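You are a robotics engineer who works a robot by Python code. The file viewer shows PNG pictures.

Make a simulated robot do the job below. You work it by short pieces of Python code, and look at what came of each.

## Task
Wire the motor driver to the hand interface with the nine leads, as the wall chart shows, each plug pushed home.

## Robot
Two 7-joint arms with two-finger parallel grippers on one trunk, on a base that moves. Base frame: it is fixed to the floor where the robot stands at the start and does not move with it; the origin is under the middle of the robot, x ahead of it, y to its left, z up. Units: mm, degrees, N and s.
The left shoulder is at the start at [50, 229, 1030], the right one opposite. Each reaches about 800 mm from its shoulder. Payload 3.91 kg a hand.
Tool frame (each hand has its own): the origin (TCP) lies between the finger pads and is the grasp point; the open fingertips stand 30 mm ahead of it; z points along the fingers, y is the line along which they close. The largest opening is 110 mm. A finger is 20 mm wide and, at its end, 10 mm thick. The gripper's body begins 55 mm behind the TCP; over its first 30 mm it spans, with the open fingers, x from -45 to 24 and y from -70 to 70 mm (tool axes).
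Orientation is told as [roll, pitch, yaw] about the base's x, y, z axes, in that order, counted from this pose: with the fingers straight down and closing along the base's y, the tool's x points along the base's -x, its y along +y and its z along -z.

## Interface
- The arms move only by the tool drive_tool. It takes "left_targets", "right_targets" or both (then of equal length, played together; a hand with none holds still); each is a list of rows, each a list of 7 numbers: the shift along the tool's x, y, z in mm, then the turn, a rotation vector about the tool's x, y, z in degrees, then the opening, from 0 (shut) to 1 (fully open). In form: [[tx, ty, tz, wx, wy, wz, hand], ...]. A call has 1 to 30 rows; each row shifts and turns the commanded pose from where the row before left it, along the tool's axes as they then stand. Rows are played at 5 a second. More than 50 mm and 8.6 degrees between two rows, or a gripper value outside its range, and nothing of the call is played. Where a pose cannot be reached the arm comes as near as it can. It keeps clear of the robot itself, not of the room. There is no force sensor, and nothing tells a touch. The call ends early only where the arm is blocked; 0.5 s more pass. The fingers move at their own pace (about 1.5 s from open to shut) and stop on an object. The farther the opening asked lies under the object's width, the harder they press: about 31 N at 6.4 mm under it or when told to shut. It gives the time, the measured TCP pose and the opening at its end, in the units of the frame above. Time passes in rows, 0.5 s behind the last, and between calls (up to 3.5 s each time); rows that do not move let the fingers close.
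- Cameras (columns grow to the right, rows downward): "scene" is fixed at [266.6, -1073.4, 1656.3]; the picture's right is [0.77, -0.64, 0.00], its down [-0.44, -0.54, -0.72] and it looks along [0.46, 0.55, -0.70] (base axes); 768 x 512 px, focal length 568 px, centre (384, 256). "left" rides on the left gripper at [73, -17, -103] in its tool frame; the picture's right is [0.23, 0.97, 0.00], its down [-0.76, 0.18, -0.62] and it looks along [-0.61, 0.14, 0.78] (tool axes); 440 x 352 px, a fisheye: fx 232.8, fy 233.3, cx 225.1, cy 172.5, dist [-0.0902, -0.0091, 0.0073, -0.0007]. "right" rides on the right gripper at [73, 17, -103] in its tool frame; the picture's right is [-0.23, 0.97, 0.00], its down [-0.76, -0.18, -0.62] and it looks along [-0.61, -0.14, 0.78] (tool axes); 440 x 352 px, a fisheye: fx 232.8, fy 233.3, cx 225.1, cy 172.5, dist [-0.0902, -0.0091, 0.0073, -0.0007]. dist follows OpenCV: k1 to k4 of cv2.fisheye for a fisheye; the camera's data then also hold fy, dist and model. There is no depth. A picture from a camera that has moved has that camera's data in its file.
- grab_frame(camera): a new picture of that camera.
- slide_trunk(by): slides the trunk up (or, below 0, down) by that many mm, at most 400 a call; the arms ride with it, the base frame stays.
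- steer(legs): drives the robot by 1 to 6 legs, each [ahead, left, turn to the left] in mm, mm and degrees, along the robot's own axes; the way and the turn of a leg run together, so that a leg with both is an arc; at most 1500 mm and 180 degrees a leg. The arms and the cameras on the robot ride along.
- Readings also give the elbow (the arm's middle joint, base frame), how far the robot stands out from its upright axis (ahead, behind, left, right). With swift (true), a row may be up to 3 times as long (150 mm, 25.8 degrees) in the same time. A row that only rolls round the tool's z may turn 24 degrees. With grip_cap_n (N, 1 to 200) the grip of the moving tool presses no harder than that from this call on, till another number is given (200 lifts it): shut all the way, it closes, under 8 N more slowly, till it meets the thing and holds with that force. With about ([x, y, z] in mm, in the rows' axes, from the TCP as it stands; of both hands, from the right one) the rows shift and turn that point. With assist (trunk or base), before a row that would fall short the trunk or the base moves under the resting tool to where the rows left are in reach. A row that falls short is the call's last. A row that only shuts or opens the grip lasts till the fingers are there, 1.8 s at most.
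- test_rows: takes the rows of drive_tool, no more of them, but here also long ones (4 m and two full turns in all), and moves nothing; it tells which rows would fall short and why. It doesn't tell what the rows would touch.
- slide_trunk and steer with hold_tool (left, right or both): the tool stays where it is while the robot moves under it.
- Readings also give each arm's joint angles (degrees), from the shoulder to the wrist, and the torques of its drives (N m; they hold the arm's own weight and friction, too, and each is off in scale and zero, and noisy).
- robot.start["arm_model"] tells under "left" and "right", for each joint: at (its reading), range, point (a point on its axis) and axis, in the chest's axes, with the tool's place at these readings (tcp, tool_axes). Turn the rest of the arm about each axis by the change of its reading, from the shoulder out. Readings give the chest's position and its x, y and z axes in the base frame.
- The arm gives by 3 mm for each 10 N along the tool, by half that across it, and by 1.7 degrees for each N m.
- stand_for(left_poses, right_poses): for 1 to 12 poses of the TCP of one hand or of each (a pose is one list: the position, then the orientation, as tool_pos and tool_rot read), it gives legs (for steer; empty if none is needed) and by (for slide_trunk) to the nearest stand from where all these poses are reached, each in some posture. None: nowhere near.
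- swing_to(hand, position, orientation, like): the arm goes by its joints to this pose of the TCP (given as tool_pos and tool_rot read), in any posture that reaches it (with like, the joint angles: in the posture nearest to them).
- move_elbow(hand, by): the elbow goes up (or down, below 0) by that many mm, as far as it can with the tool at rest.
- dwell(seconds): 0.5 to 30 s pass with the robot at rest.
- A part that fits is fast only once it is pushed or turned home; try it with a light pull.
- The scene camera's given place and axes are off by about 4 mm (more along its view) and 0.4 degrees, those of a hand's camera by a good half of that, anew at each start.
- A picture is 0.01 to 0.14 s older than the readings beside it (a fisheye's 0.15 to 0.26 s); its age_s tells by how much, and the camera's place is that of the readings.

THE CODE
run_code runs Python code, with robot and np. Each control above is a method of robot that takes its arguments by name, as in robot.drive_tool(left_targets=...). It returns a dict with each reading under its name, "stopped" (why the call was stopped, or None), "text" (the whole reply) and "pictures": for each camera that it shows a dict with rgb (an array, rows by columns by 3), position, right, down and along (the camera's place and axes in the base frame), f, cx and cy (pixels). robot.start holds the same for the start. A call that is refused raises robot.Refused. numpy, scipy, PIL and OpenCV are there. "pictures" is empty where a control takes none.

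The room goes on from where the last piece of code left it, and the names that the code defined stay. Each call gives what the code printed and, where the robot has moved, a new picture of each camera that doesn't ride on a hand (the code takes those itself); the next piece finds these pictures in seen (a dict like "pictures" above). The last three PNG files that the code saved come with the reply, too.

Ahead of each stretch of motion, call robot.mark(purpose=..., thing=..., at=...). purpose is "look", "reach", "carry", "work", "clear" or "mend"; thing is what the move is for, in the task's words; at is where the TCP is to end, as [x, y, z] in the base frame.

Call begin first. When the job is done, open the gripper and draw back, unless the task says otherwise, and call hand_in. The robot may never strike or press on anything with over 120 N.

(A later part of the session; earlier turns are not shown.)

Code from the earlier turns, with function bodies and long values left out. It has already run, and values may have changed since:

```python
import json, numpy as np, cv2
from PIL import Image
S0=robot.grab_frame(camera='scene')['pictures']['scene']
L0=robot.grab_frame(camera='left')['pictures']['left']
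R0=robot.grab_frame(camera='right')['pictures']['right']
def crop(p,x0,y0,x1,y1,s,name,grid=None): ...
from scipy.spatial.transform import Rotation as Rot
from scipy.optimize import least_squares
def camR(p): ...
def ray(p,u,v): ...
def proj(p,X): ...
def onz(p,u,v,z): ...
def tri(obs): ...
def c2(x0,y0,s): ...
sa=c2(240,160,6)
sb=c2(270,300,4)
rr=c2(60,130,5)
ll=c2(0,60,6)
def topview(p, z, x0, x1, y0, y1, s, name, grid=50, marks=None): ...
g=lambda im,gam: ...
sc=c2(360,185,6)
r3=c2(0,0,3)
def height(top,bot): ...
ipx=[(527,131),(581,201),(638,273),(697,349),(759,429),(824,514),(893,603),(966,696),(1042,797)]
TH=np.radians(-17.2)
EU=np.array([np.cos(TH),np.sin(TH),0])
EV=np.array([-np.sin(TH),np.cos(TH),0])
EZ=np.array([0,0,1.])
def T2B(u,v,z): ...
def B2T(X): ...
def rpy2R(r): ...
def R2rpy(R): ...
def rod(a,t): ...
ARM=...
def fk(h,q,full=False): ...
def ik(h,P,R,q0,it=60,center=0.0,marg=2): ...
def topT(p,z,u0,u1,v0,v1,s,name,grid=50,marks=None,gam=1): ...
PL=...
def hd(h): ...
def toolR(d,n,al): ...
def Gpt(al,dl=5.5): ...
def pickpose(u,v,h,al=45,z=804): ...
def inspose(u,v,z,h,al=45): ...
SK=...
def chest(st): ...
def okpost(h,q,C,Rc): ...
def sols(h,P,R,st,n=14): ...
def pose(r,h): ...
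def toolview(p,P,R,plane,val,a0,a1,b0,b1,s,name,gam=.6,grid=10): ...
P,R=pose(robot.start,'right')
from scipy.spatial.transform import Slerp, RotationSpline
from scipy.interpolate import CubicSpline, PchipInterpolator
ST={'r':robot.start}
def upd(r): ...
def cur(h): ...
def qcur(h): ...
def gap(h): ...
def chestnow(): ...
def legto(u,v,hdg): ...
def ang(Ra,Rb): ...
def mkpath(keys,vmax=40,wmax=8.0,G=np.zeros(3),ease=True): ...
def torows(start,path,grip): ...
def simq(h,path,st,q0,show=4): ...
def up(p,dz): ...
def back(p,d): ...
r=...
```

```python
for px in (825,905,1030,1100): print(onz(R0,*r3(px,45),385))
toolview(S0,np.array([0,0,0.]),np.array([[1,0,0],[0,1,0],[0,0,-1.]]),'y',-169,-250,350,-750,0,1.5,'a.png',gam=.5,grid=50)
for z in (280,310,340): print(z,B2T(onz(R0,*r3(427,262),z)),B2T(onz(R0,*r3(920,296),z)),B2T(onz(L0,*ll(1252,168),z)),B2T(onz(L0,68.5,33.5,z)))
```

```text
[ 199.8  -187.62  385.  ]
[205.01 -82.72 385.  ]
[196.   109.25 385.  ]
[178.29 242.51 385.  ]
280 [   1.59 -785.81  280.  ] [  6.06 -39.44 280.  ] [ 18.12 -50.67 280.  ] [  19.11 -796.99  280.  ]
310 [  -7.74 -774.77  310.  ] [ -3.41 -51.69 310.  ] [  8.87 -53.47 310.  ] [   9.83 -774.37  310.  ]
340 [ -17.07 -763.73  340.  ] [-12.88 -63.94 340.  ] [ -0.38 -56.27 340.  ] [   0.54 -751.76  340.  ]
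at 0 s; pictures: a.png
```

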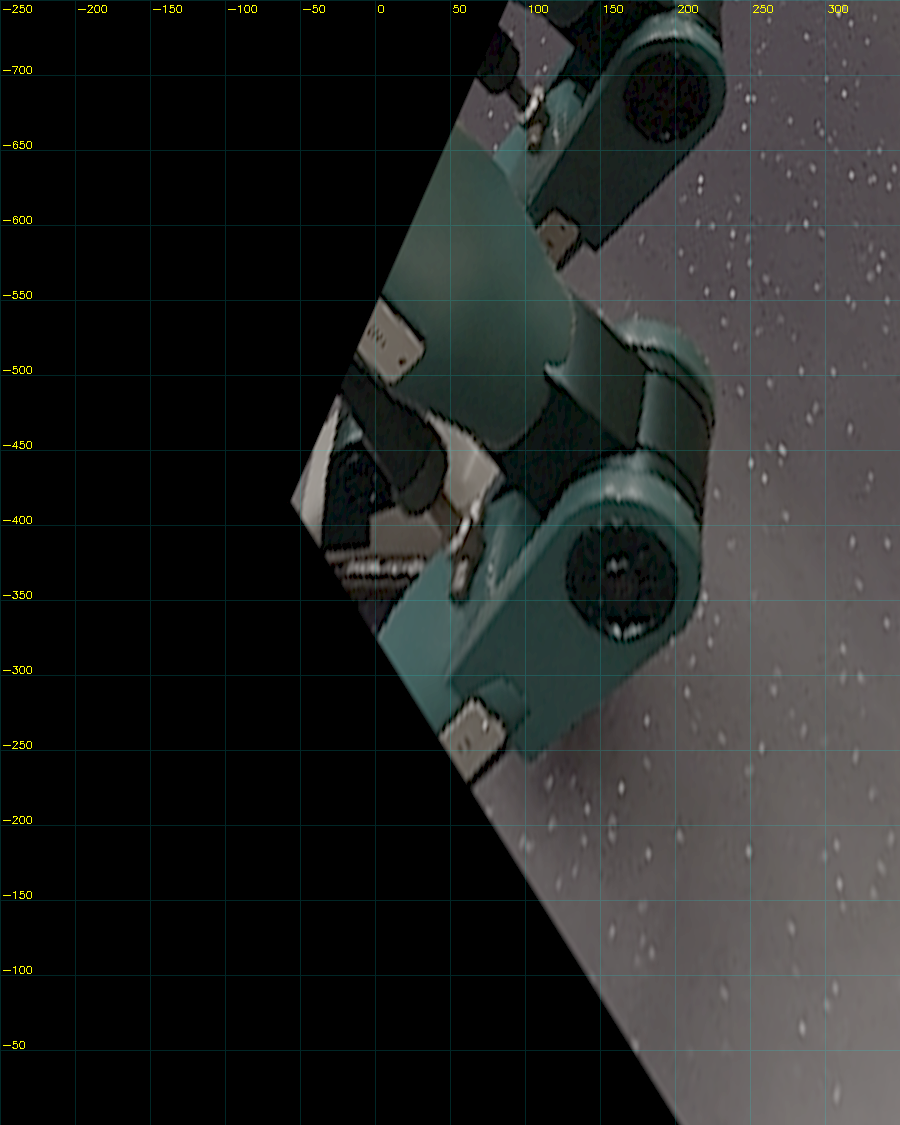

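```python
def Rpp(psi,p,al):
    pr=np.radians(p); d=np.cos(pr)*hd(psi)-np.sin(pr)*EZ; n=-np.cos(pr)*EZ-np.sin(pr)*hd(psi); return toolR(d,n,al)
def kpose(k,al,G=None):
    G=Gpt(al) if G is None else G
    R=Rpp(k[3],k[4],al); return T2B(*k[:3])-R@G,R
def kpath(keys,al,G=None,vmax=40,wmax=8.0,start=None):
    """keys: (u,v,z,psi,pitch) of the grip point. start: real pose, whose difference to key 0 is blended out"""
    K=np.array(keys,float); ps=[kpose(k,al,G) for k in K]
    seg=[max(np.linalg.norm(K[i+1,:3]-K[i,:3])/vmax,np.hypot(*(K[i+1,3:]-K[i,3:]))/wmax,.3) for i in range(len(K)-1)]
    t=np.r_[0,np.cumsum(seg)]; f=PchipInterpolator(t,K); tt=np.linspace(0,t[-1],400)
    pp=[kpose(k,al,G) for k in f(tt)]; Pp=np.array([p[0] for p in pp]); Rr=Rot.from_matrix(np.array([p[1] for p in pp]))
    ds=np.maximum(np.linalg.norm(np.diff(Pp,axis=0),axis=1)/vmax,np.degrees((Rr[:-1].inv()*Rr[1:]).magnitude())/wmax)+1e-9
    s=np.r_[0,np.cumsum(ds)]; L=s[-1]; n=max(1,int(np.ceil(L+1.0))); w=np.ones(n)
    if n>=3: w[0]=.55;w[-1]=.45
    ti=np.clip(np.interp(np.cumsum(w)/w.sum()*L,s,tt),0,t[-1])
    return [kpose(k,al,G) for k in f(ti)]
def simm(h,path,st,q0):
    C,Rc=chest(st); q=np.array(q0,float); A=ARM[h]; mm=99; emax=0; ok=True; jump=0
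    for P,R in path:
        q1,e=ik(h,Rc.T@(P-C),Rc.T@R,q,it=18,center=.15); jump=max(jump,np.abs(q1-q).max()); q=q1
        mm=min(mm,(q-A['rng'][:,0]).min(),(A['rng'][:,1]-q).min()); emax=max(emax,e); ok&=okpost(h,q,C,Rc)
        if e>15: break
    return dict(m=round(mm),e=round(emax,1),ok=bool(ok),jump=round(jump),q=q.round())
for stB in [(-240,-690,-50,1140),(-230,-690,-42,1130)]:
    print(stB); al=50
    C,Rc=chest(stB); p,r=fk('left',qcur('left')); s0=(C+Rc@p,Rc@r); print('start',B2T(s0[0]))
    pk=pickpose(419,-741,-122,al)
    a=simm('left',mkpath([s0,up(pk,60),pk]),stB,qcur('left')); print(a)
    for ph in (30,10,-10,-30):
        b=simm('left',kpath([(419,-741,804,-122,0),(415,-735,870,-125,10),(440,-550,940,-150,60),(466,-409,915,ph-180,90),(466,-409,884,ph-180,90)],al),stB,a['q']); print(' E',ph,b)
        c=simm('left',kpath([(466,-409,884,ph-180,90),(440,-430,960,ph-180,80),(454,-750,880,-115,5),(454,-766,804,-115,0)],al),stB,b['q']); print('  pick2',c)
        d=simm('left',kpath([(454,-766,804,-115,0),(440,-750,870,-120,10),(300,-500,930,-150,60),(349,-281,880,ph-180,90),(349,-281,849,ph-180,90)],al),stB,c['q']); print('  2',d)
```

```text
(-240, -690, -50, 1140)
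start [  -39.64 -1055.36  1167.19]
{'m': 16, 'e': np.float64(0.0), 'ok': True, 'jump': 8, 'q': array([  61.,   71.,  -82.,   59.,  -45.,   70., -101.])}
 E 30 {'m': 15, 'e': np.float64(0.0), 'ok': True, 'jump': 11, 'q': array([  42.,  112.,  -83.,  110., -149.,   56.,  -61.])}
  pick2 {'m': 16, 'e': np.float64(0.0), 'ok': True, 'jump': 15, 'q': array([ 45.,  61., -45.,  49., -67.,  78., -92.])}
  2 {'m': 2, 'e': np.float64(7.1), 'ok': True, 'jump': 20, 'q': array([  90.,  145., -121.,  116., -162.,   47.,  -90.])}
 E 10 {'m': 7, 'e': np.float64(0.0), 'ok': True, 'jump': 13, 'q': array([  70.,  121., -105.,  110., -157.,   39.,  -84.])}
  pick2 {'m': 15, 'e': np.float64(0.0), 'ok': True, 'jump': 17, 'q': array([ 47.,  62., -51.,  49., -63.,  76., -93.])}
  2 {'m': 2, 'e': np.float64(14.6), 'ok': True, 'jump': 18, 'q': array([  79.,  145., -121.,  110., -162.,   19.,  -97.])}
 E -10 {'m': 19, 'e': np.float64(0.0), 'ok': True, 'jump': 13, 'q': array([  77.,  127., -110.,  104., -139.,   16., -121.])}
  pick2 {'m': 2, 'e': np.float64(59.0), 'ok': True, 'jump': 35, 'q': array([ -64.,  134.,  -11.,   62.,   34.,   57., -131.])}
  2 {'m': 2, 'e': np.float64(41.4), 'ok': True, 'jump': 2, 'q': array([ -64.,  136.,  -12.,   63.,   34.,   57., -131.])}
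 E -30 {'m': 19, 'e': np.float64(0.0), 'ok': True, 'jump': 18, 'q': array([  27.,  119.,  -95.,   92., -112.,  -28., -137.])}
  pick2 {'m': 2, 'e': np.float64(20.3), 'ok': True, 'jump': 35, 'q': array([ -15.,  145.,  -58.,  103., -162.,  -23.,  -42.])}
  2 {'m': 2, 'e': np.float64(26.8), 'ok': True, 'jump': 100, 'q': array([ -64.,  130.,   -1.,   64., -162.,  -56.,   58.])}
(-230, -690, -42, 1130)
start [   19.25 -1023.92  1157.19]
{'m': 16, 'e': np.float64(0.0), 'ok': True, 'jump': 7, 'q': array([ 67.,  60., -83.,  56., -50.,  73., -97.])}
 E 30 {'m': 15, 'e': np.float64(0.0), 'ok': True, 'jump': 10, 'q': array([  55.,  102.,  -83.,  111., -149.,   66.,  -73.])}
  pick2 {'m': 13, 'e': np.float64(0.0), 'ok': True, 'jump': 12, 'q': array([ 62.,  52., -68.,  45., -60.,  76., -92.])}
  2 {'m': 2, 'e': np.float64(0.4), 'ok': True, 'jump': 28, 'q': array([ 112.,  145., -123.,  120., -162.,   58., -110.])}
 E 10 {'m': 10, 'e': np.float64(0.0), 'ok': True, 'jump': 13, 'q': array([  64.,  111.,  -95.,  112., -154.,   44.,  -86.])}
  pick2 {'m': 13, 'e': np.float64(0.0), 'ok': True, 'jump': 15, 'q': array([ 63.,  52., -70.,  45., -59.,  75., -92.])}
  2 {'m': 4, 'e': np.float64(0.0), 'ok': True, 'jump': 11, 'q': array([  93.,  143., -119.,  115., -154.,   28., -116.])}
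 E -10 {'m': 22, 'e': np.float64(0.0), 'ok': True, 'jump': 15, 'q': array([  73.,  117., -102.,  107., -142.,   20., -117.])}
  pick2 {'m': 2, 'e': np.float64(41.8), 'ok': True, 'jump': 39, 'q': array([ -64.,  144.,   -4.,   59.,   29.,   61., -123.])}
  2 {'m': 2, 'e': np.float64(75.5), 'ok': True, 'jump': 8, 'q': array([ -64.,  144.,   -2.,   63.,   29.,   53., -127.])}
 E -30 {'m': 2, 'e': np.float64(20.6), 'ok': True, 'jump': 20, 'q': array([  45.,  120.,  -82.,  104.,  -86.,    6., -170.])}
  pick2 {'m': 2, 'e': np.float64(19.0), 'ok': True, 'jump': 39, 'q': array([ -14.,  145.,  -49.,  104., -162.,  -20.,  -50.])}
  2 {'m': 2, 'e': np.float64(46.0), 'ok': True, 'jump': 104, 'q': array([ -64.,  145.,   -5.,   68., -150.,  -54.,   54.])}
at 0 s; pictures: none, as the robot has not moved
```

```python
def mark(p,t,at): robot.mark(purpose=p,thing=t,at=[float(round(x,1)) for x in at])
def stand():
    x,y,th=ST['r']['robot x, y, heading']; c=B2T(ST['r']['chest position']); return (c[0],c[1],th-np.degrees(TH),c[2])
OBS=[]
def snap(h,tag='',n=3):
    rs_=[robot.grab_frame(camera=h) for i in range(n)]
    p=dict(rs_[-1]['pictures'][h]); p['rgb']=np.mean([r['pictures'][h]['rgb'].astype(float) for r in rs_],0).round().astype(np.uint8)
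    p['cam']=h; p['tag']=tag
    if h!='scene': p['pose']=cur(h); p['gap']=gap(h)
    p['poses']={k:cur(k) for k in('left','right')}
    OBS.append(p); return p
L0['cam']='left';L0['pose']=cur('left');R0['cam']='right';R0['pose']=cur('right');S0['cam']='scene'
al=48
pk=pickpose(419,-741,-122,al)
mark('reach','plug of the orange lead',pk[0])
r=upd(robot.slide_trunk(by=100)); print(r['text'])
leg=legto(-232,-690,-42); print(leg)
r=upd(robot.steer(legs=[leg])); print(r['text']); print(stand())
```

```text
time: 1.8
left_tool_pos: [409.4, -81.0, 1156.4]
left_tool_rot: [0.0, 0.0, 0.1]
left_finger_gap: 110.4
left_joint angles: [116.2, -2.3, -82.8, 70.2, -66.8, 103.8, -102.9]
left_joint torques: [13.29, 2.27, 5.42, -0.74, 0.31, 0.1, -0.17]
left_elbow: [326.7, 194.0, 1267.4]
right_tool_pos: [279.0, -388.7, 1237.6]
right_tool_rot: [-0.1, 0.1, 0.0]
right_finger_gap: 110.2
right_joint angles: [12.1, 119.3, 25.4, 103.5, -48.9, 115.3, -153.3]
right_joint torques: [2.91, 10.05, 3.09, -2.04, 0.09, 0.14, -0.06]
right_elbow: [32.1, -494.7, 1290.4]
trunk travel left (down, up): [-350.0, 153.0]
robot x, y, heading: [1.5, -2.5, 0.1]
stands out: [454.0, 295.0, 295.0, 567.0]
chest position: [1.0, 0.2, 1127.8]
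chest axes: [[1.0, 0.0, -0.0001], [0.0, 1.0, 0.0], [0.0001, 0.0, 1.0]]
[500.1874348776915, -480.0508966433952, -59.300000000000004]
STOPPED: stopped in leg 1: the robot was blocked (the scanner: something stands in the base's way); the commanded pose is now the measured one
time: 9.9
left_tool_pos: [448.0, -764.8, 1157.4]
left_tool_rot: [0.0, 0.0, -42.0]
left_finger_gap: 110.4
left_joint angles: [116.3, -2.4, -82.7, 70.1, -66.8, 103.9, -102.9]
left_joint torques: [12.7, 3.16, 5.25, -0.32, 0.17, 0.02, -0.1]
left_elbow: [571.2, -501.8, 1266.8]
right_tool_pos: [145.9, -906.2, 1238.7]
right_tool_rot: [0.0, 0.0, -42.1]
right_finger_gap: 110.2
right_joint angles: [12.0, 119.4, 25.4, 103.4, -48.9, 115.3, -153.3]
right_joint torques: [3.18, 9.5, 2.57, -1.97, 0.01, 0.02, -0.02]
right_elbow: [-108.0, -819.4, 1286.9]
trunk travel left (down, up): [-349.0, 154.0]
robot x, y, heading: [199.7, -429.5, -42.1]
stands out: [454.0, 295.0, 295.0, 567.0]
chest position: [199.1, -431.0, 1129.6]
chest axes: [[0.7423, -0.6701, 0.0], [0.6701, 0.7423, 0.0], [0.0, 0.0, 1.0]]
stopped in leg 1: the robot was blocked (the scanner: something stands in the base's way); the commanded pose is now the measured one
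(np.float64(-285.4678806415889), np.float64(-490.3441435583782), np.float64(-24.900000000000002), np.float64(1129.6))
at 10 s; pictures: scene
```

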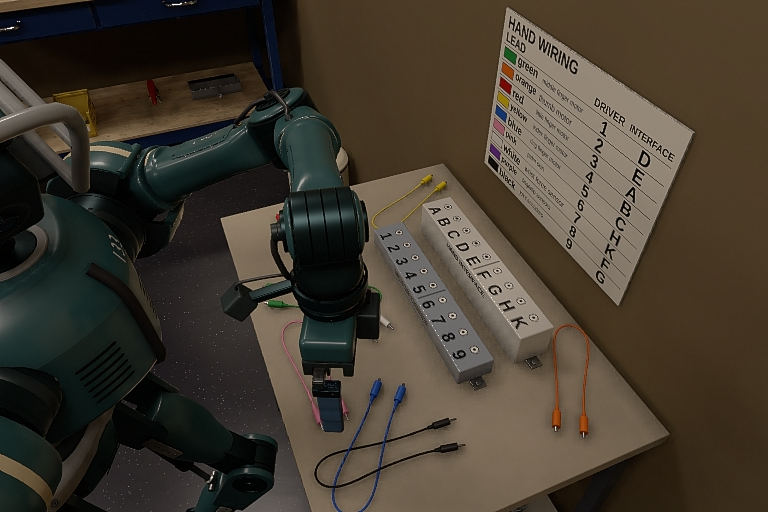

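```python
L1=snap('left','st1'); R1=snap('right','st1'); S1=snap('scene','st1')
crop(L1,0,0,440,230,3,'a.png',20); crop(R1,0,0,440,230,3,'b.png',20)
st=stand(); al=45
pk=pickpose(233,-434,-72,al)
print([ (round(m),q.round()) for m,q in sols('left',*pk,st,10)])
a=simm('left',mkpath([cur('left'),up(pk,60),pk]),st,qcur('left')); print(a)
for ph in (10,-10,-30,-50):
  for e in (-180,180):
    b=simm('left',kpath([(233,-434,804,-72,0),(240,-438,860,-72,10),(349,-494,890,ph+e,90),(349,-494,849,ph+e,90)],al),st,a['q']); print(' 7',ph,e,b)
for c in ('green','purple','red','pink','blue','black'):
    for h in ('left','right'):
        print(c,h,[ (round(m),q.round()) for m,q in sols(h,*pickpose(*PL[c][0],al),st,8)[:2]])
```

```text
[(31, array([ 47.,  78., -75., 113., -92.,  25., -23.])), (31, array([  -2.,   57.,  -10.,  113., -104.,   52.,  -29.])), (31, array([  -2.,   53.,   -7.,  113., -106.,   56.,  -31.])), (31, array([  -3.,   53.,   -6.,  113., -106.,   56.,  -31.])), (31, array([ -0.,  24.,  13., 113.,  58., -84., 136.])), (9, array([-57., 126.,   8., 113., -99., -12.,   7.]))]
{'m': 16, 'e': np.float64(0.0), 'ok': True, 'jump': 9, 'q': array([ 55.,  79., -84., 113., -91.,  23., -23.])}
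 7 10 -180 {'m': 24, 'e': np.float64(0.0), 'ok': True, 'jump': 15, 'q': array([  90.,   38., -114.,  100., -140.,   78.,  -68.])}
 7 10 180 {'m': 2, 'e': np.float64(17.0), 'ok': False, 'jump': 51, 'q': array([  25.,    9.,    6.,  108., -162.,   95.,  170.])}
 7 -10 -180 {'m': 15, 'e': np.float64(0.0), 'ok': True, 'jump': 15, 'q': array([  82.,   50., -105.,  106., -149.,   66.,  -88.])}
 7 -10 180 {'m': 2, 'e': np.float64(30.3), 'ok': False, 'jump': 71, 'q': array([  23.,    8.,    8.,  109., -162.,   90.,  170.])}
 7 -30 -180 {'m': 19, 'e': np.float64(0.0), 'ok': True, 'jump': 15, 'q': array([  74.,   59.,  -95.,  107., -145.,   48., -114.])}
 7 -30 180 {'m': 2, 'e': np.float64(15.6), 'ok': True, 'jump': 55, 'q': array([ 118.,   54., -145.,   98.,  -66.,   17.,  170.])}
 7 -50 -180 {'m': 21, 'e': np.float64(0.0), 'ok': True, 'jump': 15, 'q': array([  81.,   63., -102.,  101., -121.,   28., -150.])}
 7 -50 180 {'m': 2, 'e': np.float64(25.0), 'ok': True, 'jump': 54, 'q': array([ 117.,   54., -145.,   98.,  -65.,   12.,  170.])}
green left [(2, array([ 98., -21., 133., 110.,  48.,  66., 123.])), (2, array([  98.,  -21.,  133.,  110., -132.,  -66.,  -57.]))]
green right []
purple left [(16, array([  54.,   75.,  -81.,  109., -142.,   99.,  132.])), (16, array([ 54.,  75., -80., 109.,  38., -99., -48.]))]
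purple right []
red left [(20, array([ 44.,  92., -78., 112.,  50., -95., -32.])), (20, array([ 48.,  92., -83., 112.,  50., -95., -32.]))]
red right []
pink left [(20, array([  89.,   52., -126.,  124.,   37.,  -19., -142.])), (20, array([ -1.,  12., -10., 124.,  45., -87., 141.]))]
pink right []
blue left [(13, array([  87.,    2., -118.,   79., -109.,  102.,  153.])), (13, array([  87.,    2., -118.,   79.,   71., -102.,  -27.]))]
blue right [(41, array([  63.,   18.,  -86.,   88., -112.,   40.,   -4.])), (41, array([  63.,   18.,  -85.,   88., -113.,   41.,   -4.]))]
black left [(25, array([ 71.,  13., -97.,  89.,  28., -90., -74.])), (22, array([ 63.,  13., -87.,  89.,  19., -93., -82.]))]
black right [(38, array([  67.,   15.,  -92.,   90.,   26.,  -60., -111.])), (14, array([  76.,   13., -103.,   90., -150.,   55.,   78.]))]
at 10 s; pictures: a.png, b.png
```

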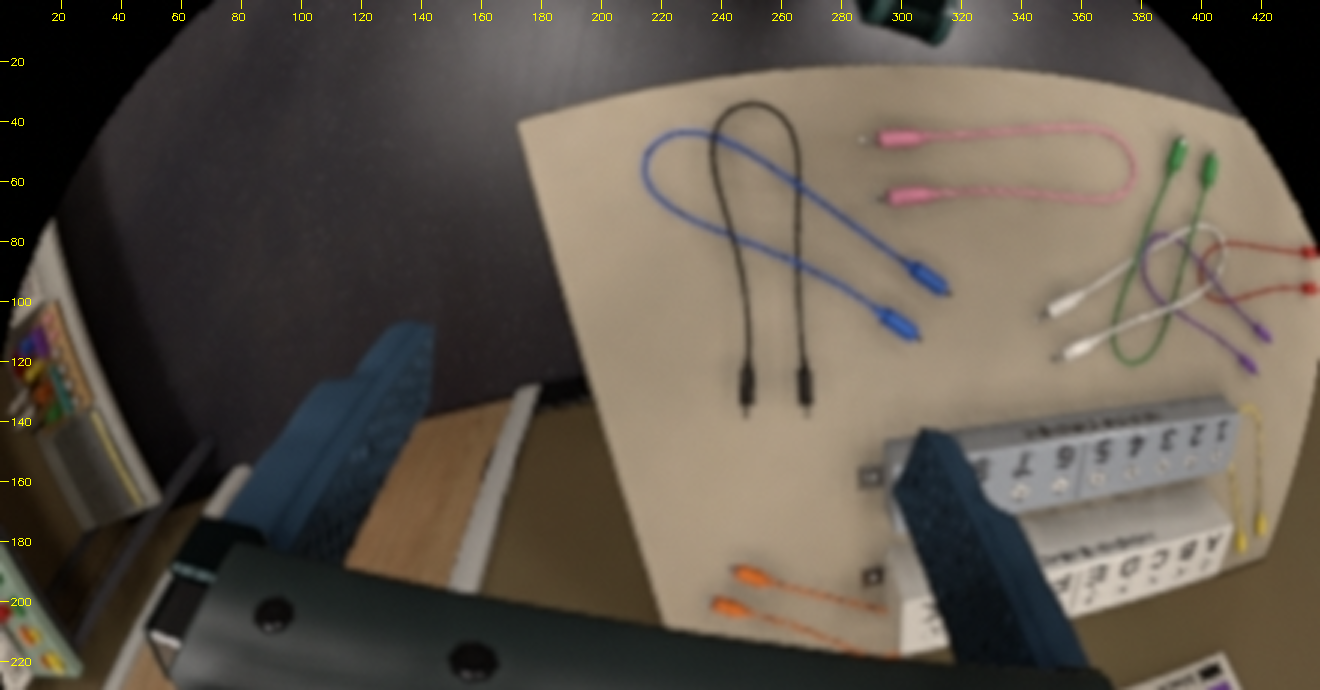

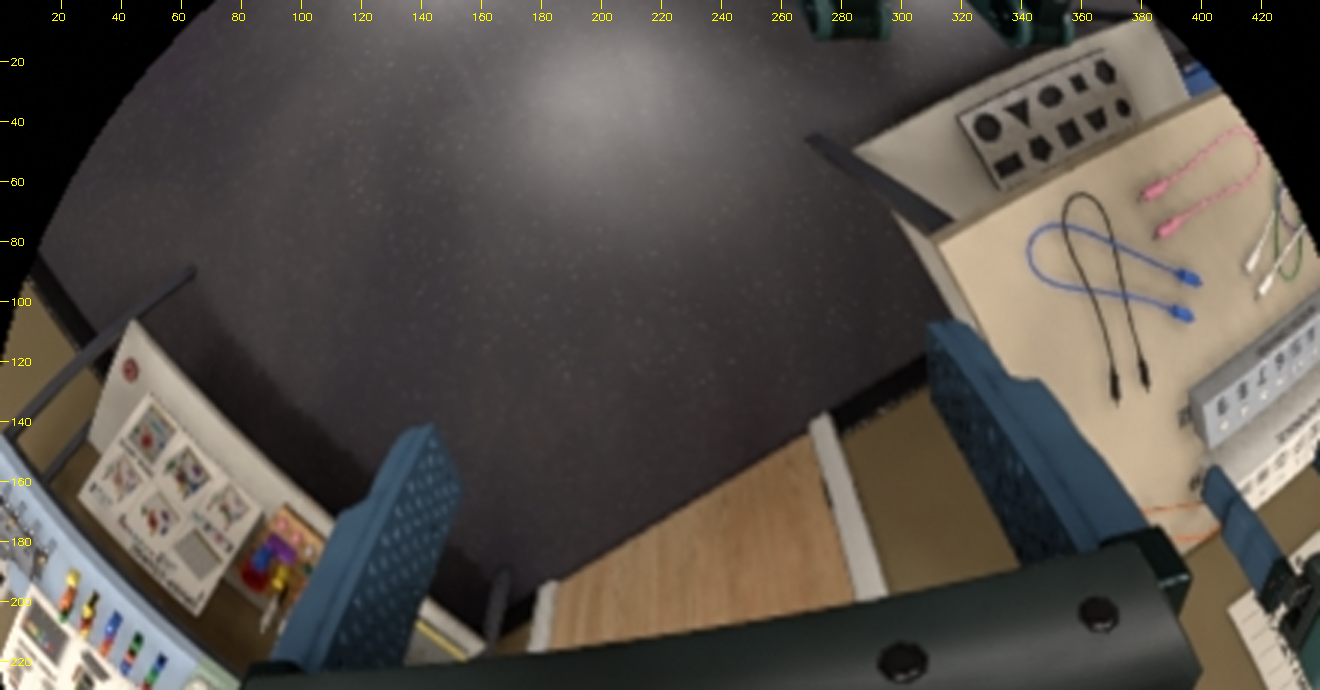

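```python
def go(h,path,grip,test=True,dry=False,**kw):
    rows=torows(cur(h),path,grip)
    chunks=[rows] if len(rows)<=30 else [rows[:len(rows)//2],rows[len(rows)//2:]]
    if test and len(rows)<=30:
        t=robot.test_rows(**{h+'_targets':rows})
        if 'fall short' in t['text'] and any('would fall short' in k for k in t if k!='text'):
            print('TEST:',t['text']); return None
        if dry: print('test ok',len(rows),t['text']); return True
    elif dry: print('too long',len(rows)); return None
    for c in chunks:
        r=upd(robot.drive_tool(**{h+'_targets':c},**kw))
        if r.get('stopped'): break
    P,R=cur(h); print(f"t={r['time']} rows={len(rows)} err={(P-path[-1][0]).round(1)} ang={ang(R,path[-1][1]):.2f} gap={gap(h)} q={qcur(h).round()}")
    return r
al=45; pk=pickpose(233,-434,-72,al)
mark('reach','plug of the white lead',pk[0])
path=mkpath([cur('left'),up(pk,150),up(pk,45)])
r=go('left',path,np.linspace(1,.3,len(path)))
if r:
    L2=snap('left','pre white1'); crop(L2,60,0,400,230,4,'a.png',20)
```

```text
t=14.5 rows=21 err=[0.3 1.2 0.5] ang=0.30 gap=33.7 q=[ 76.  82. -99. 117. -87.  26. -21.]
at 14 s; pictures: scene, a.png
```

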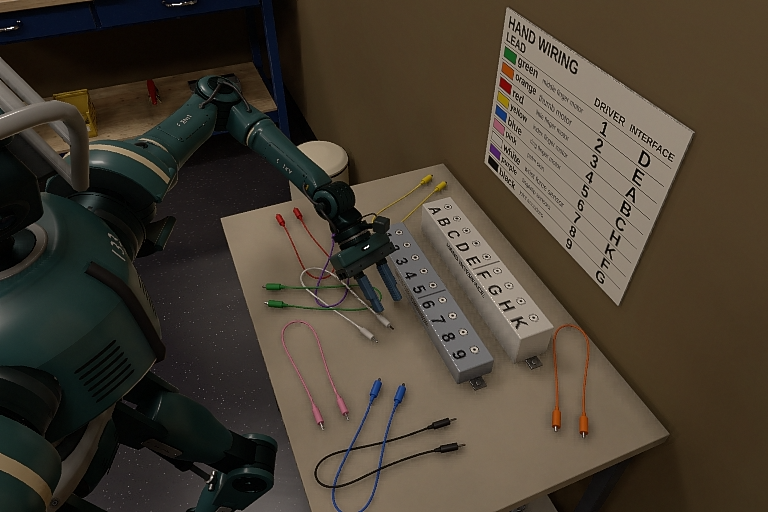

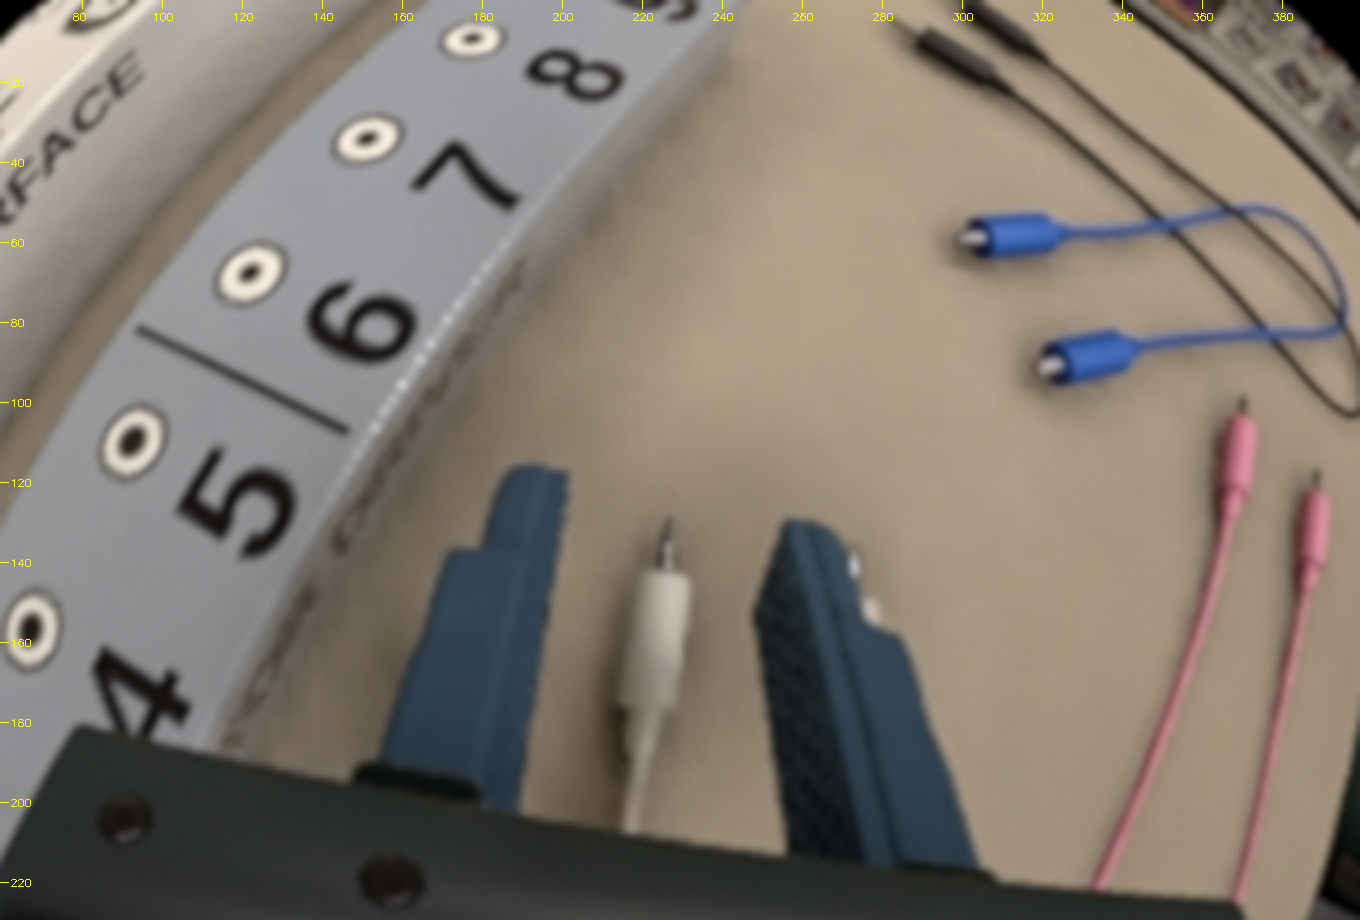

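```python
from scipy.ndimage import map_coordinates, gaussian_filter
from scipy.optimize import minimize
# nominal hand camera mounts
def mount(p):
    P,R=p['pose']; return R.T@(np.array(p['position'])-P), R.T@camR(p)
print([mount(p)[0] for p in (L0,L1,L2,R0,R1)])
print([Rot.from_matrix(mount(p)[1]).as_rotvec(degrees=True) for p in (L0,L1,L2,R0,R1)])
CAL={'scene':np.zeros(6),'left':np.zeros(6),'right':np.zeros(6)}
def cal(p,c=None,dp=None):
    """calibrated copy of a picture's camera"""
    c=CAL[p['cam']] if c is None else c
    if 'R0' not in p: p['R0']=camR(p)
    Rc=p['R0']; pos=np.array(p['position'],float)+Rc@c[:3]; Rn=Rc@Rot.from_rotvec(np.radians(c[3:6])).as_matrix()
    if dp is not None:
        Q=Rot.from_rotvec(np.radians(dp[3:])).as_matrix(); P=p['pose'][0]; pos=P+dp[:3]+Q@(pos-P); Rn=Q@Rn
    q={k:v for k,v in p.items() if k!='R0'}; q.update(position=pos,right=Rn[:,0],down=Rn[:,1],along=Rn[:,2]); return q
def findsock(p,X,search=4):
    q=cal(p); gray=p['rgb'].astype(float).mean(2)
    a=np.arange(-10,10.1,.5); U,V=np.meshgrid(a,a); rr_=np.hypot(U,V); m=rr_<=10
    def patch(o): 
        uv=proj(q,X+(U+o[0])[...,None]*EU+(V+o[1])[...,None]*EV); return map_coordinates(gray,[uv[...,1],uv[...,0]],order=3,mode='nearest',prefilter=False)
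    T=gaussian_filter(((rr_>3)&(rr_<8)).astype(float)-.3*((rr_>=8)&(rr_<9.3)),2); T=T[m]-T[m].mean(); T/=np.linalg.norm(T)
    def ncc(o):
        x=patch(o)[m]; x=x-x.mean(); return x@T/(np.linalg.norm(x)+1e-9)
    cand=[(ncc((i,j)),i,j) for i in np.arange(-search,search+.1,1) for j in np.arange(-search,search+.1,1)]; b=max(cand)
    r=minimize(lambda o:-ncc(o),b[1:],method='Nelder-Mead',options=dict(xatol=.02,fatol=1e-4,initial_simplex=np.array(b[1:])+np.array([[0,0],[.5,0],[0,.5]])))
    return proj(q,X+r.x[0]*EU+r.x[1]*EV),-r.fun,r.x
SOB=[]
def addsock(p,keys,search=4,thr=.6):
    out=[]
    for k in keys:
        uv,sc_,o=findsock(p,T2B(*SK[k]),search); out.append(f'{k}:{sc_:.2f}{o.round(1)}')
        if sc_>thr: SOB.append((p,k,uv))
    print(p['cam'],' '.join(out))
addsock(S0,list(SK),thr=.4); addsock(L2,'45678',6); addsock(L1,'1234567',7); addsock(R1,'6789',8)
S2=snap('scene','pre white1')
crop(L1,200,20,440,220,6,'a.png',20); crop(R1,320,30,440,170,9,'b.png',20); crop(S2,330,215,420,345,9,'c.png',10)
```

```text
[array([  73.53,  -16.67, -102.8 ]), array([  73.34,  -17.33, -102.4 ]), array([  72.69,  -17.99, -101.71]), array([  74.08,   17.92, -103.  ]), array([  72.44,   16.48, -102.5 ])]
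[array([-32.52, -25.81,  73.7 ]), array([-32.48, -25.82,  73.73]), array([-32.42, -25.77,  73.73]), array([-27.47, -34.43,  98.79]), array([-27.41, -34.42,  98.7 ])]
scene 1:0.76[ 0.2 -0.8] 2:0.73[ 0.3 -1. ] 3:0.78[ 0.3 -0.6] 4:0.73[ 0.2 -0.5] 5:0.76[ 0.2 -0.5] 6:0.80[ 0.2 -0.3] 7:0.83[ 0.2 -0.4] 8:0.80[0.2 0. ] 9:0.80[ 0.2 -0.3] A:0.37[0.1 0. ] B:0.16[ 0.1 -0. ] C:0.36[ 0.2 -0.1] D:0.11[0.2 0.2] E:0.38[-0.   0.1] F:0.47[0.1 0.2] G:0.56[0.2 0.1] H:0.47[0.2 0.6] K:0.55[0.1 0.1]
left 4:0.69[-7.6 -5.1] 5:0.44[5.6 5.1] 6:0.84[-7.8 -6.4] 7:0.86[-7.9 -6.9] 8:0.44[5.  4.1]
left 1:0.46[-7. -3.] 2:0.40[-0.9 14.6] 3:0.39[ -0.7 -12.5] 4:0.53[-10.3   6.5] 5:0.54[-7.5 -4.4] 6:0.57[-9.6 -5.5] 7:0.25[ 6.7 -7.9]
right 6:0.44[ 0.7 -0.4] 7:0.55[-0.3  4.4] 8:0.54[0.9 2.9] 9:0.54[-1.4  4.1]
at 14 s; pictures: a.png, b.png, c.png
```

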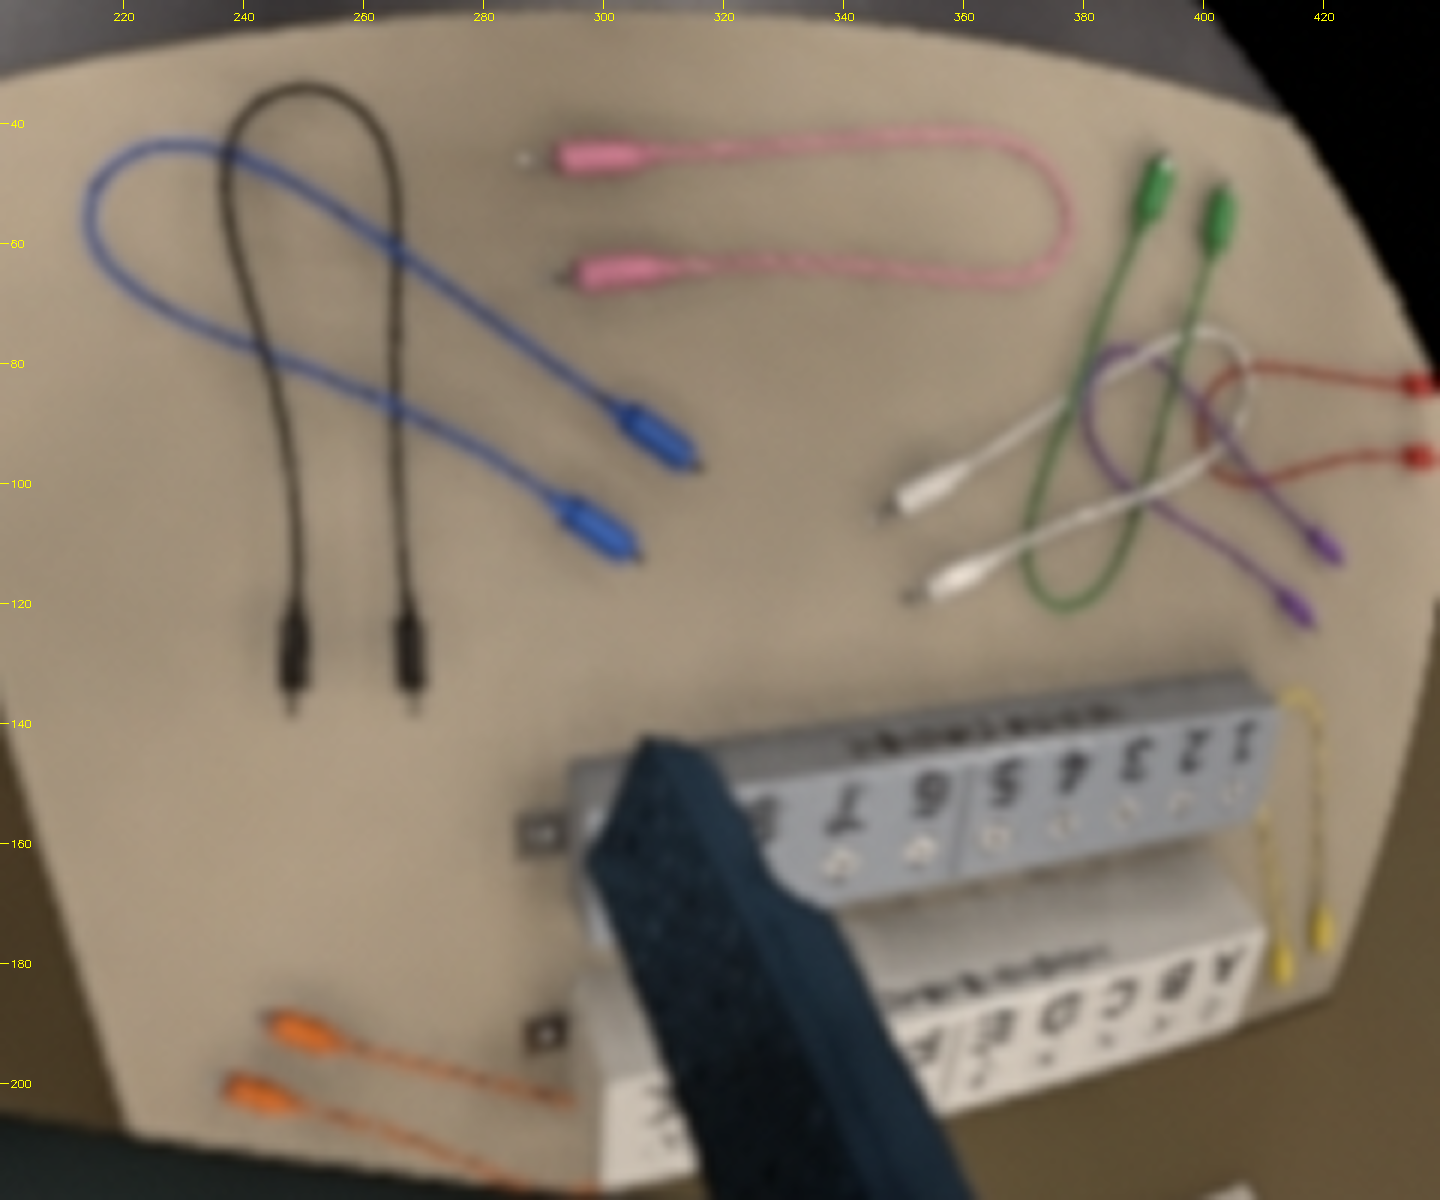

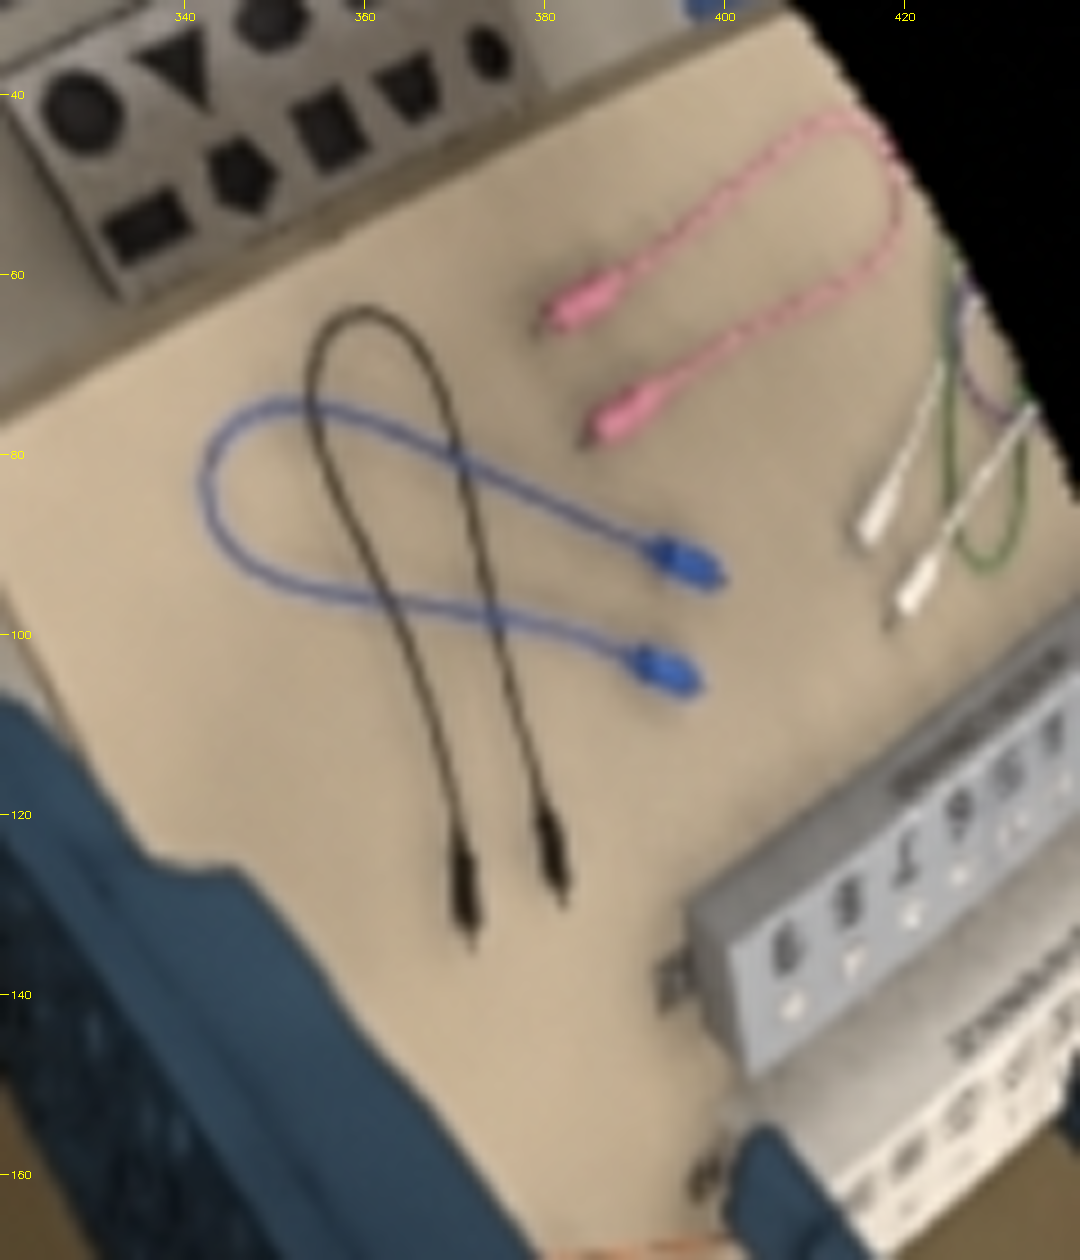

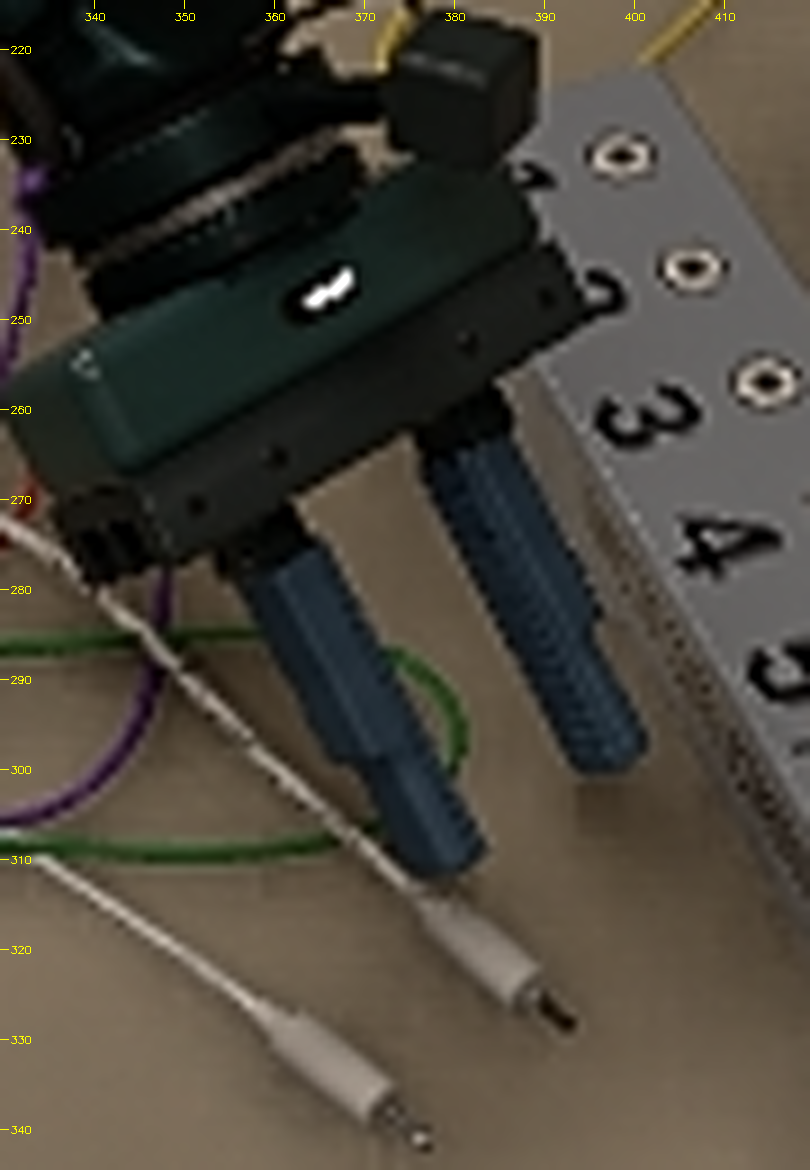

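```python
MNT={'left':np.array([73,-17,-103.]),'right':np.array([73,17,-103.])}
MR={h:Rot.from_matrix(np.array([mount(p)[1] for p in ps])).mean().as_matrix() for h,ps in(('left',(L0,L1,L2)),('right',(R0,R1)))}
def fuse(p):
    if p['cam']=='scene' or p.get('fused'): return p
    h=p['cam']; P,R=p['pose']; R2=camR(p)@MR[h].T
    Rm=Rot.from_matrix(np.array([R,R2])).mean().as_matrix(); Pm=(P+np.array(p['position'])-Rm@MNT[h])/2
    p['pose']=(Pm,Rm); Rc=Rm@MR[h]; p.update(position=Pm+Rm@MNT[h],right=Rc[:,0],down=Rc[:,1],along=Rc[:,2],fused=True); p.pop('R0',None); return p
for p in (L0,L1,L2,R0,R1): fuse(p)
_snap=snap
def snap(h,tag='',n=3): return fuse(_snap(h,tag,n))
l1=c2(200,20,6); r1=c2(320,30,9); l2=c2(60,0,4); s2=c2(330,215,9)
PTS={
'g1':[(S0,sa(202,759)),(R0,rr(1107,234)),(L0,ll(542,481)),(L1,l1(1220,215))],
'g2':[(S0,sa(214,864)),(R0,rr(1016,216)),(L0,ll(448,414)),(L1,l1(1156,188))],
'b1':[(S0,sb(423,356)),(R0,rr(517,344)),(L0,ll(76,420)),(L1,l1(661,438)),(R1,r1(688,565)),(L2,l2(1087,359))],
'b2':[(S0,sb(519,377)),(R0,rr(479,383)),(L0,ll(54,457)),(L1,l1(601,531)),(R1,r1(668,671)),(L2,l2(1011,236))],
'w1':[(S0,sa(765,1043)),(R0,rr(722,402)),(L0,ll(207,563)),(L1,l1(924,489)),(R1,r1(878,517))],
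'w2':[(S0,sa(865,968)),(L1,l1(955,578)),(R1,r1(917,587)),(L2,l2(657,640))],
'p1':[(S0,sb(193,464)),(L1,l1(596,157)),(R1,r1(580,304)),(L2,l2(1315,528))],
'p2':[(S0,sb(292,428)),(L1,l1(614,273)),(R1,r1(622,416)),(L2,l2(1239,454))],
'k1':[(S0,sb(686,493)),(L1,l1(409,654)),(R1,r1(552,852)),(L2,l2(956,57))],
'k2':[(S0,sb(717,592)),(L1,l1(294,654)),(R1,r1(464,889))],
'o1':[(S0,sb(1146,475)),(L1,l1(299,1031))],
'o2':[(S0,sb(1255,499)),(L1,l1(253,1094))],
}
SOB=[s for s in SOB if s[0] is S0 and s[1] in '123456789']
SOB+=[(S0,k,np.array(sc(*q))) for k,q in zip('ABCDEFGHK',ipx)]
SOB+=[(L2,k,np.array(l2(*q))) for k,q in zip('45678',[(31,629),(132,442),(251,273),(367,139),(473,39)])]
FAR=[(L1,k,np.array(l1(*q))) for k,q in zip('1234567ABCDE',[(1235,793),(1183,803),(1128,812),(1063,826),(994,838),(922,851),(838,863),(1213,1008),(1161,1023),(1106,1041),(1046,1058),(980,1079)])]
FAR+=[(R1,k,np.array(r1(*q))) for k,q in zip('9876',[(793,1006),(852,962),(912,917),(962,874)])]
# tool-fixed points seen in pictures: (picture, hand, tool point, pixel, sigma)
TOB=[(S2,'left',(10,16.85+5,30),s2(466,852),1.5),(S2,'left',(10,-16.85-5,30),s2(629,752),1.5)]
for h,p,pt,uv in [('left',L2,(10,-16.85-5,30),l2(540,466)),('left',L2,(10,16.85+5,30),l2(818,521))]: TOB.append((p,h,pt,uv,1.2))
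print(proj(S2,cur('left')[0]+cur('left')[1]@np.array([10,21.85,30])),s2(466,852),s2(629,752))
print(proj(L2,cur('left')[0]+cur('left')[1]@np.array([10,21.85,30])),l2(540,466),l2(818,521))
```

```text
[378.42 311.4 ] (381.27777777777777, 309.1666666666667) (399.3888888888889, 298.05555555555554)
[262.22 130.  ] (194.5, 116.0) (264.0, 129.75)
at 14 s; pictures: none, as the robot has not moved
```

```python
TOB=[(S2,'left',(10,21.85,30),s2(466,852),1.5),(S2,'left',(10,-21.85,30),s2(629,752),1.5),
     (L2,'left',(10,-16.85,30),l2(569,470),1.0),(L2,'left',(10,16.85,30),l2(787,519),1.0),(L2,'left',(-10,16.85,30),l2(754,613),1.0),
     (L0,'left',(-10,-55.2,30),ll(868,300),1.5)][:5]
GEO=dict(x=np.array([349,-239,833,465.6,-239,868,42.5,0,0,804.]))
def sockT(k,x):
    if k in '123456789': i=int(k)-1; a=np.radians(x[7]); b=x[0:3]
    else: i='ABCDEFGHK'.index(k); a=np.radians(x[8]); b=x[3:6]
    return b+i*x[6]*np.array([np.sin(a),-np.cos(a),0])
def BA(verbose=True):
    pics=[]; 
    for p in [o[0] for o in SOB+FAR]+[o[0] for v in PTS.values() for o in v]:
        if p['cam']!='scene' and not any(p is q for q in pics): pics.append(p)
    names=list(PTS); X0=[B2T(tri([(cal(p),*uv) for p,uv in PTS[n]])[0]) for n in names]
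    x0=np.r_[CAL['scene'],CAL['left'],CAL['right'],GEO['x'],np.zeros(6*len(pics)),np.ravel(X0)]
    def res(x,rep=False):
        c=dict(scene=x[0:6],left=x[6:12],right=x[12:18]); G=x[18:28]; dp=x[28:28+6*len(pics)].reshape(-1,6); X=x[28+6*len(pics):].reshape(-1,3)
        cache={}
        def cam(p):
            if id(p) not in cache:
                i=[j for j,q in enumerate(pics) if q is p]; cache[id(p)]=cal(p,c[p['cam']],dp[i[0]] if i else None)
            return cache[id(p)]
        r=[c['scene']/[4,4,6,.4,.4,.4],c['left']/[2.3,2.3,2.3,.25,.25,.25],c['right']/[2.3,2.3,2.3,.25,.25,.25],(dp/[.33,.33,.33,.04,.04,.04]).ravel(),[(G[7]-G[8])/.1]]
        for lst,sg in((SOB,.25),(FAR,.6)):
            for p,k,uv in lst:
                e=proj(cam(p),T2B(*sockT(k,G)))-uv; r.append(e/sg)
                if rep and np.abs(e).max()>2*sg: print('sock',p['cam'],p.get('tag'),k,e)
        for n,x_ in zip(names,X):
            r.append([(x_[2]-G[9])/.5])
            for p,uv in PTS[n]:
                e=proj(cam(p),T2B(*x_))-uv; r.append(e/.6)
                if rep and np.abs(e).max()>1.2: print('pt',n,p['cam'],p.get('tag'),e)
        for p,h,pt,uv,sg in TOB:
            P,R=p['pose'] if p['cam']==h else p['poses'][h]
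            e=proj(cal(p,c[p['cam']]),P+R@np.array(pt))-uv; r.append(e/sg)
            if rep and verbose: print('tool',p['cam'],pt,e)
        return np.concatenate(r)
    s=least_squares(res,x0,loss='soft_l1',f_scale=2); x=s.x; res(x,True)
    sd=np.sqrt(np.diag(np.linalg.inv(s.jac.T@s.jac)))
    for i,k in enumerate(('scene','left','right')): CAL[k]=x[6*i:6*i+6]; print(k,CAL[k],'+-',sd[6*i:6*i+6])
    GEO['x']=x[18:28]; print('geo',GEO['x'],'+-',sd[18:28])
    for k in SK: SK[k]=tuple(sockT(k,GEO['x']))
    GEO['pts']=dict(zip(names,x[28+6*len(pics):].reshape(-1,3))); GEO['dp']=[(p.get('tag'),d.round(2)) for p,d in zip(pics,x[28:28+6*len(pics)].reshape(-1,6))]
    if verbose: print({k:v.round(1) for k,v in GEO['pts'].items()})
BA()
SOB=[s for s in SOB if s[0] is not L2]; addsock(L2,'45678',2); BA(False)
topT(cal(L2),GEO['x'][9],170,290,-500,-380,8,'a.png',grid=10)
```

```text
tool scene (10, 21.85, 30) [ 0.73 -0.35]
tool scene (10, -21.85, 30) [ 0.47 -0.87]
tool left (10, -16.85, 30) [0.72 0.5 ]
tool left (10, 16.85, 30) [-1.33 -0.89]
tool left (-10, 16.85, 30) [-1.64  1.03]
scene [-3.43  3.4   3.69 -0.09 -0.13  0.44] +- [3.28 2.8  2.44 0.14 0.17 0.14]
left [-0.91 -0.58  3.02  0.17  0.23  0.26] +- [0.54 0.56 1.33 0.11 0.08 0.08]
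right [ 1.58 -0.41  4.64 -0.11 -0.13 -0.32] +- [1.73 1.77 1.79 0.17 0.15 0.1 ]
geo [ 339.15 -248.04  835.36  453.21 -249.53  871.52   41.97   -0.27   -0.26  803.  ] +- [0.88 0.92 1.22 1.56 1.72 2.11 0.13 0.12 0.13 1.25]
{'g1': array([  52.4, -268.6,  803.3]), 'g2': array([  44.7, -315.6,  803.2]), 'b1': array([ 154.9, -570.7,  802.8]), 'b2': array([ 189.2, -596.8,  802.8]), 'w1': array([ 185.1, -454.4,  803.3]), 'w2': array([ 226. , -436.6,  802.9]), 'p1': array([  46.9, -583.1,  803. ]), 'p2': array([  90.6, -582.5,  802.9]), 'k1': array([ 229.7, -673.7,  802.7]), 'k2': array([ 221.6, -717.3,  802.9]), 'o1': array([ 408.6, -740.6,  803. ]), 'o2': array([ 443.4, -766.9,  803.1])}
left 4:0.65[-0.3  0.1] 5:0.66[-0.3  0.2] 6:0.78[-0.2  0.3] 7:0.81[-0.2  0.5] 8:0.82[-0.3  0.5]
scene [-3.3   3.31  3.56 -0.09 -0.15  0.42] +- [3.27 2.79 2.44 0.14 0.17 0.14]
left [-0.95 -0.63  2.96  0.15  0.24  0.26] +- [0.54 0.56 1.33 0.11 0.08 0.08]
right [ 1.59 -0.41  4.57 -0.12 -0.12 -0.32] +- [1.73 1.78 1.79 0.17 0.15 0.1 ]
geo [ 338.98 -247.98  835.58  453.03 -249.45  871.77   41.97   -0.24   -0.24  803.09] +- [0.88 0.92 1.21 1.55 1.72 2.1  0.13 0.12 0.13 1.24]
at 14 s; pictures: a.png
```

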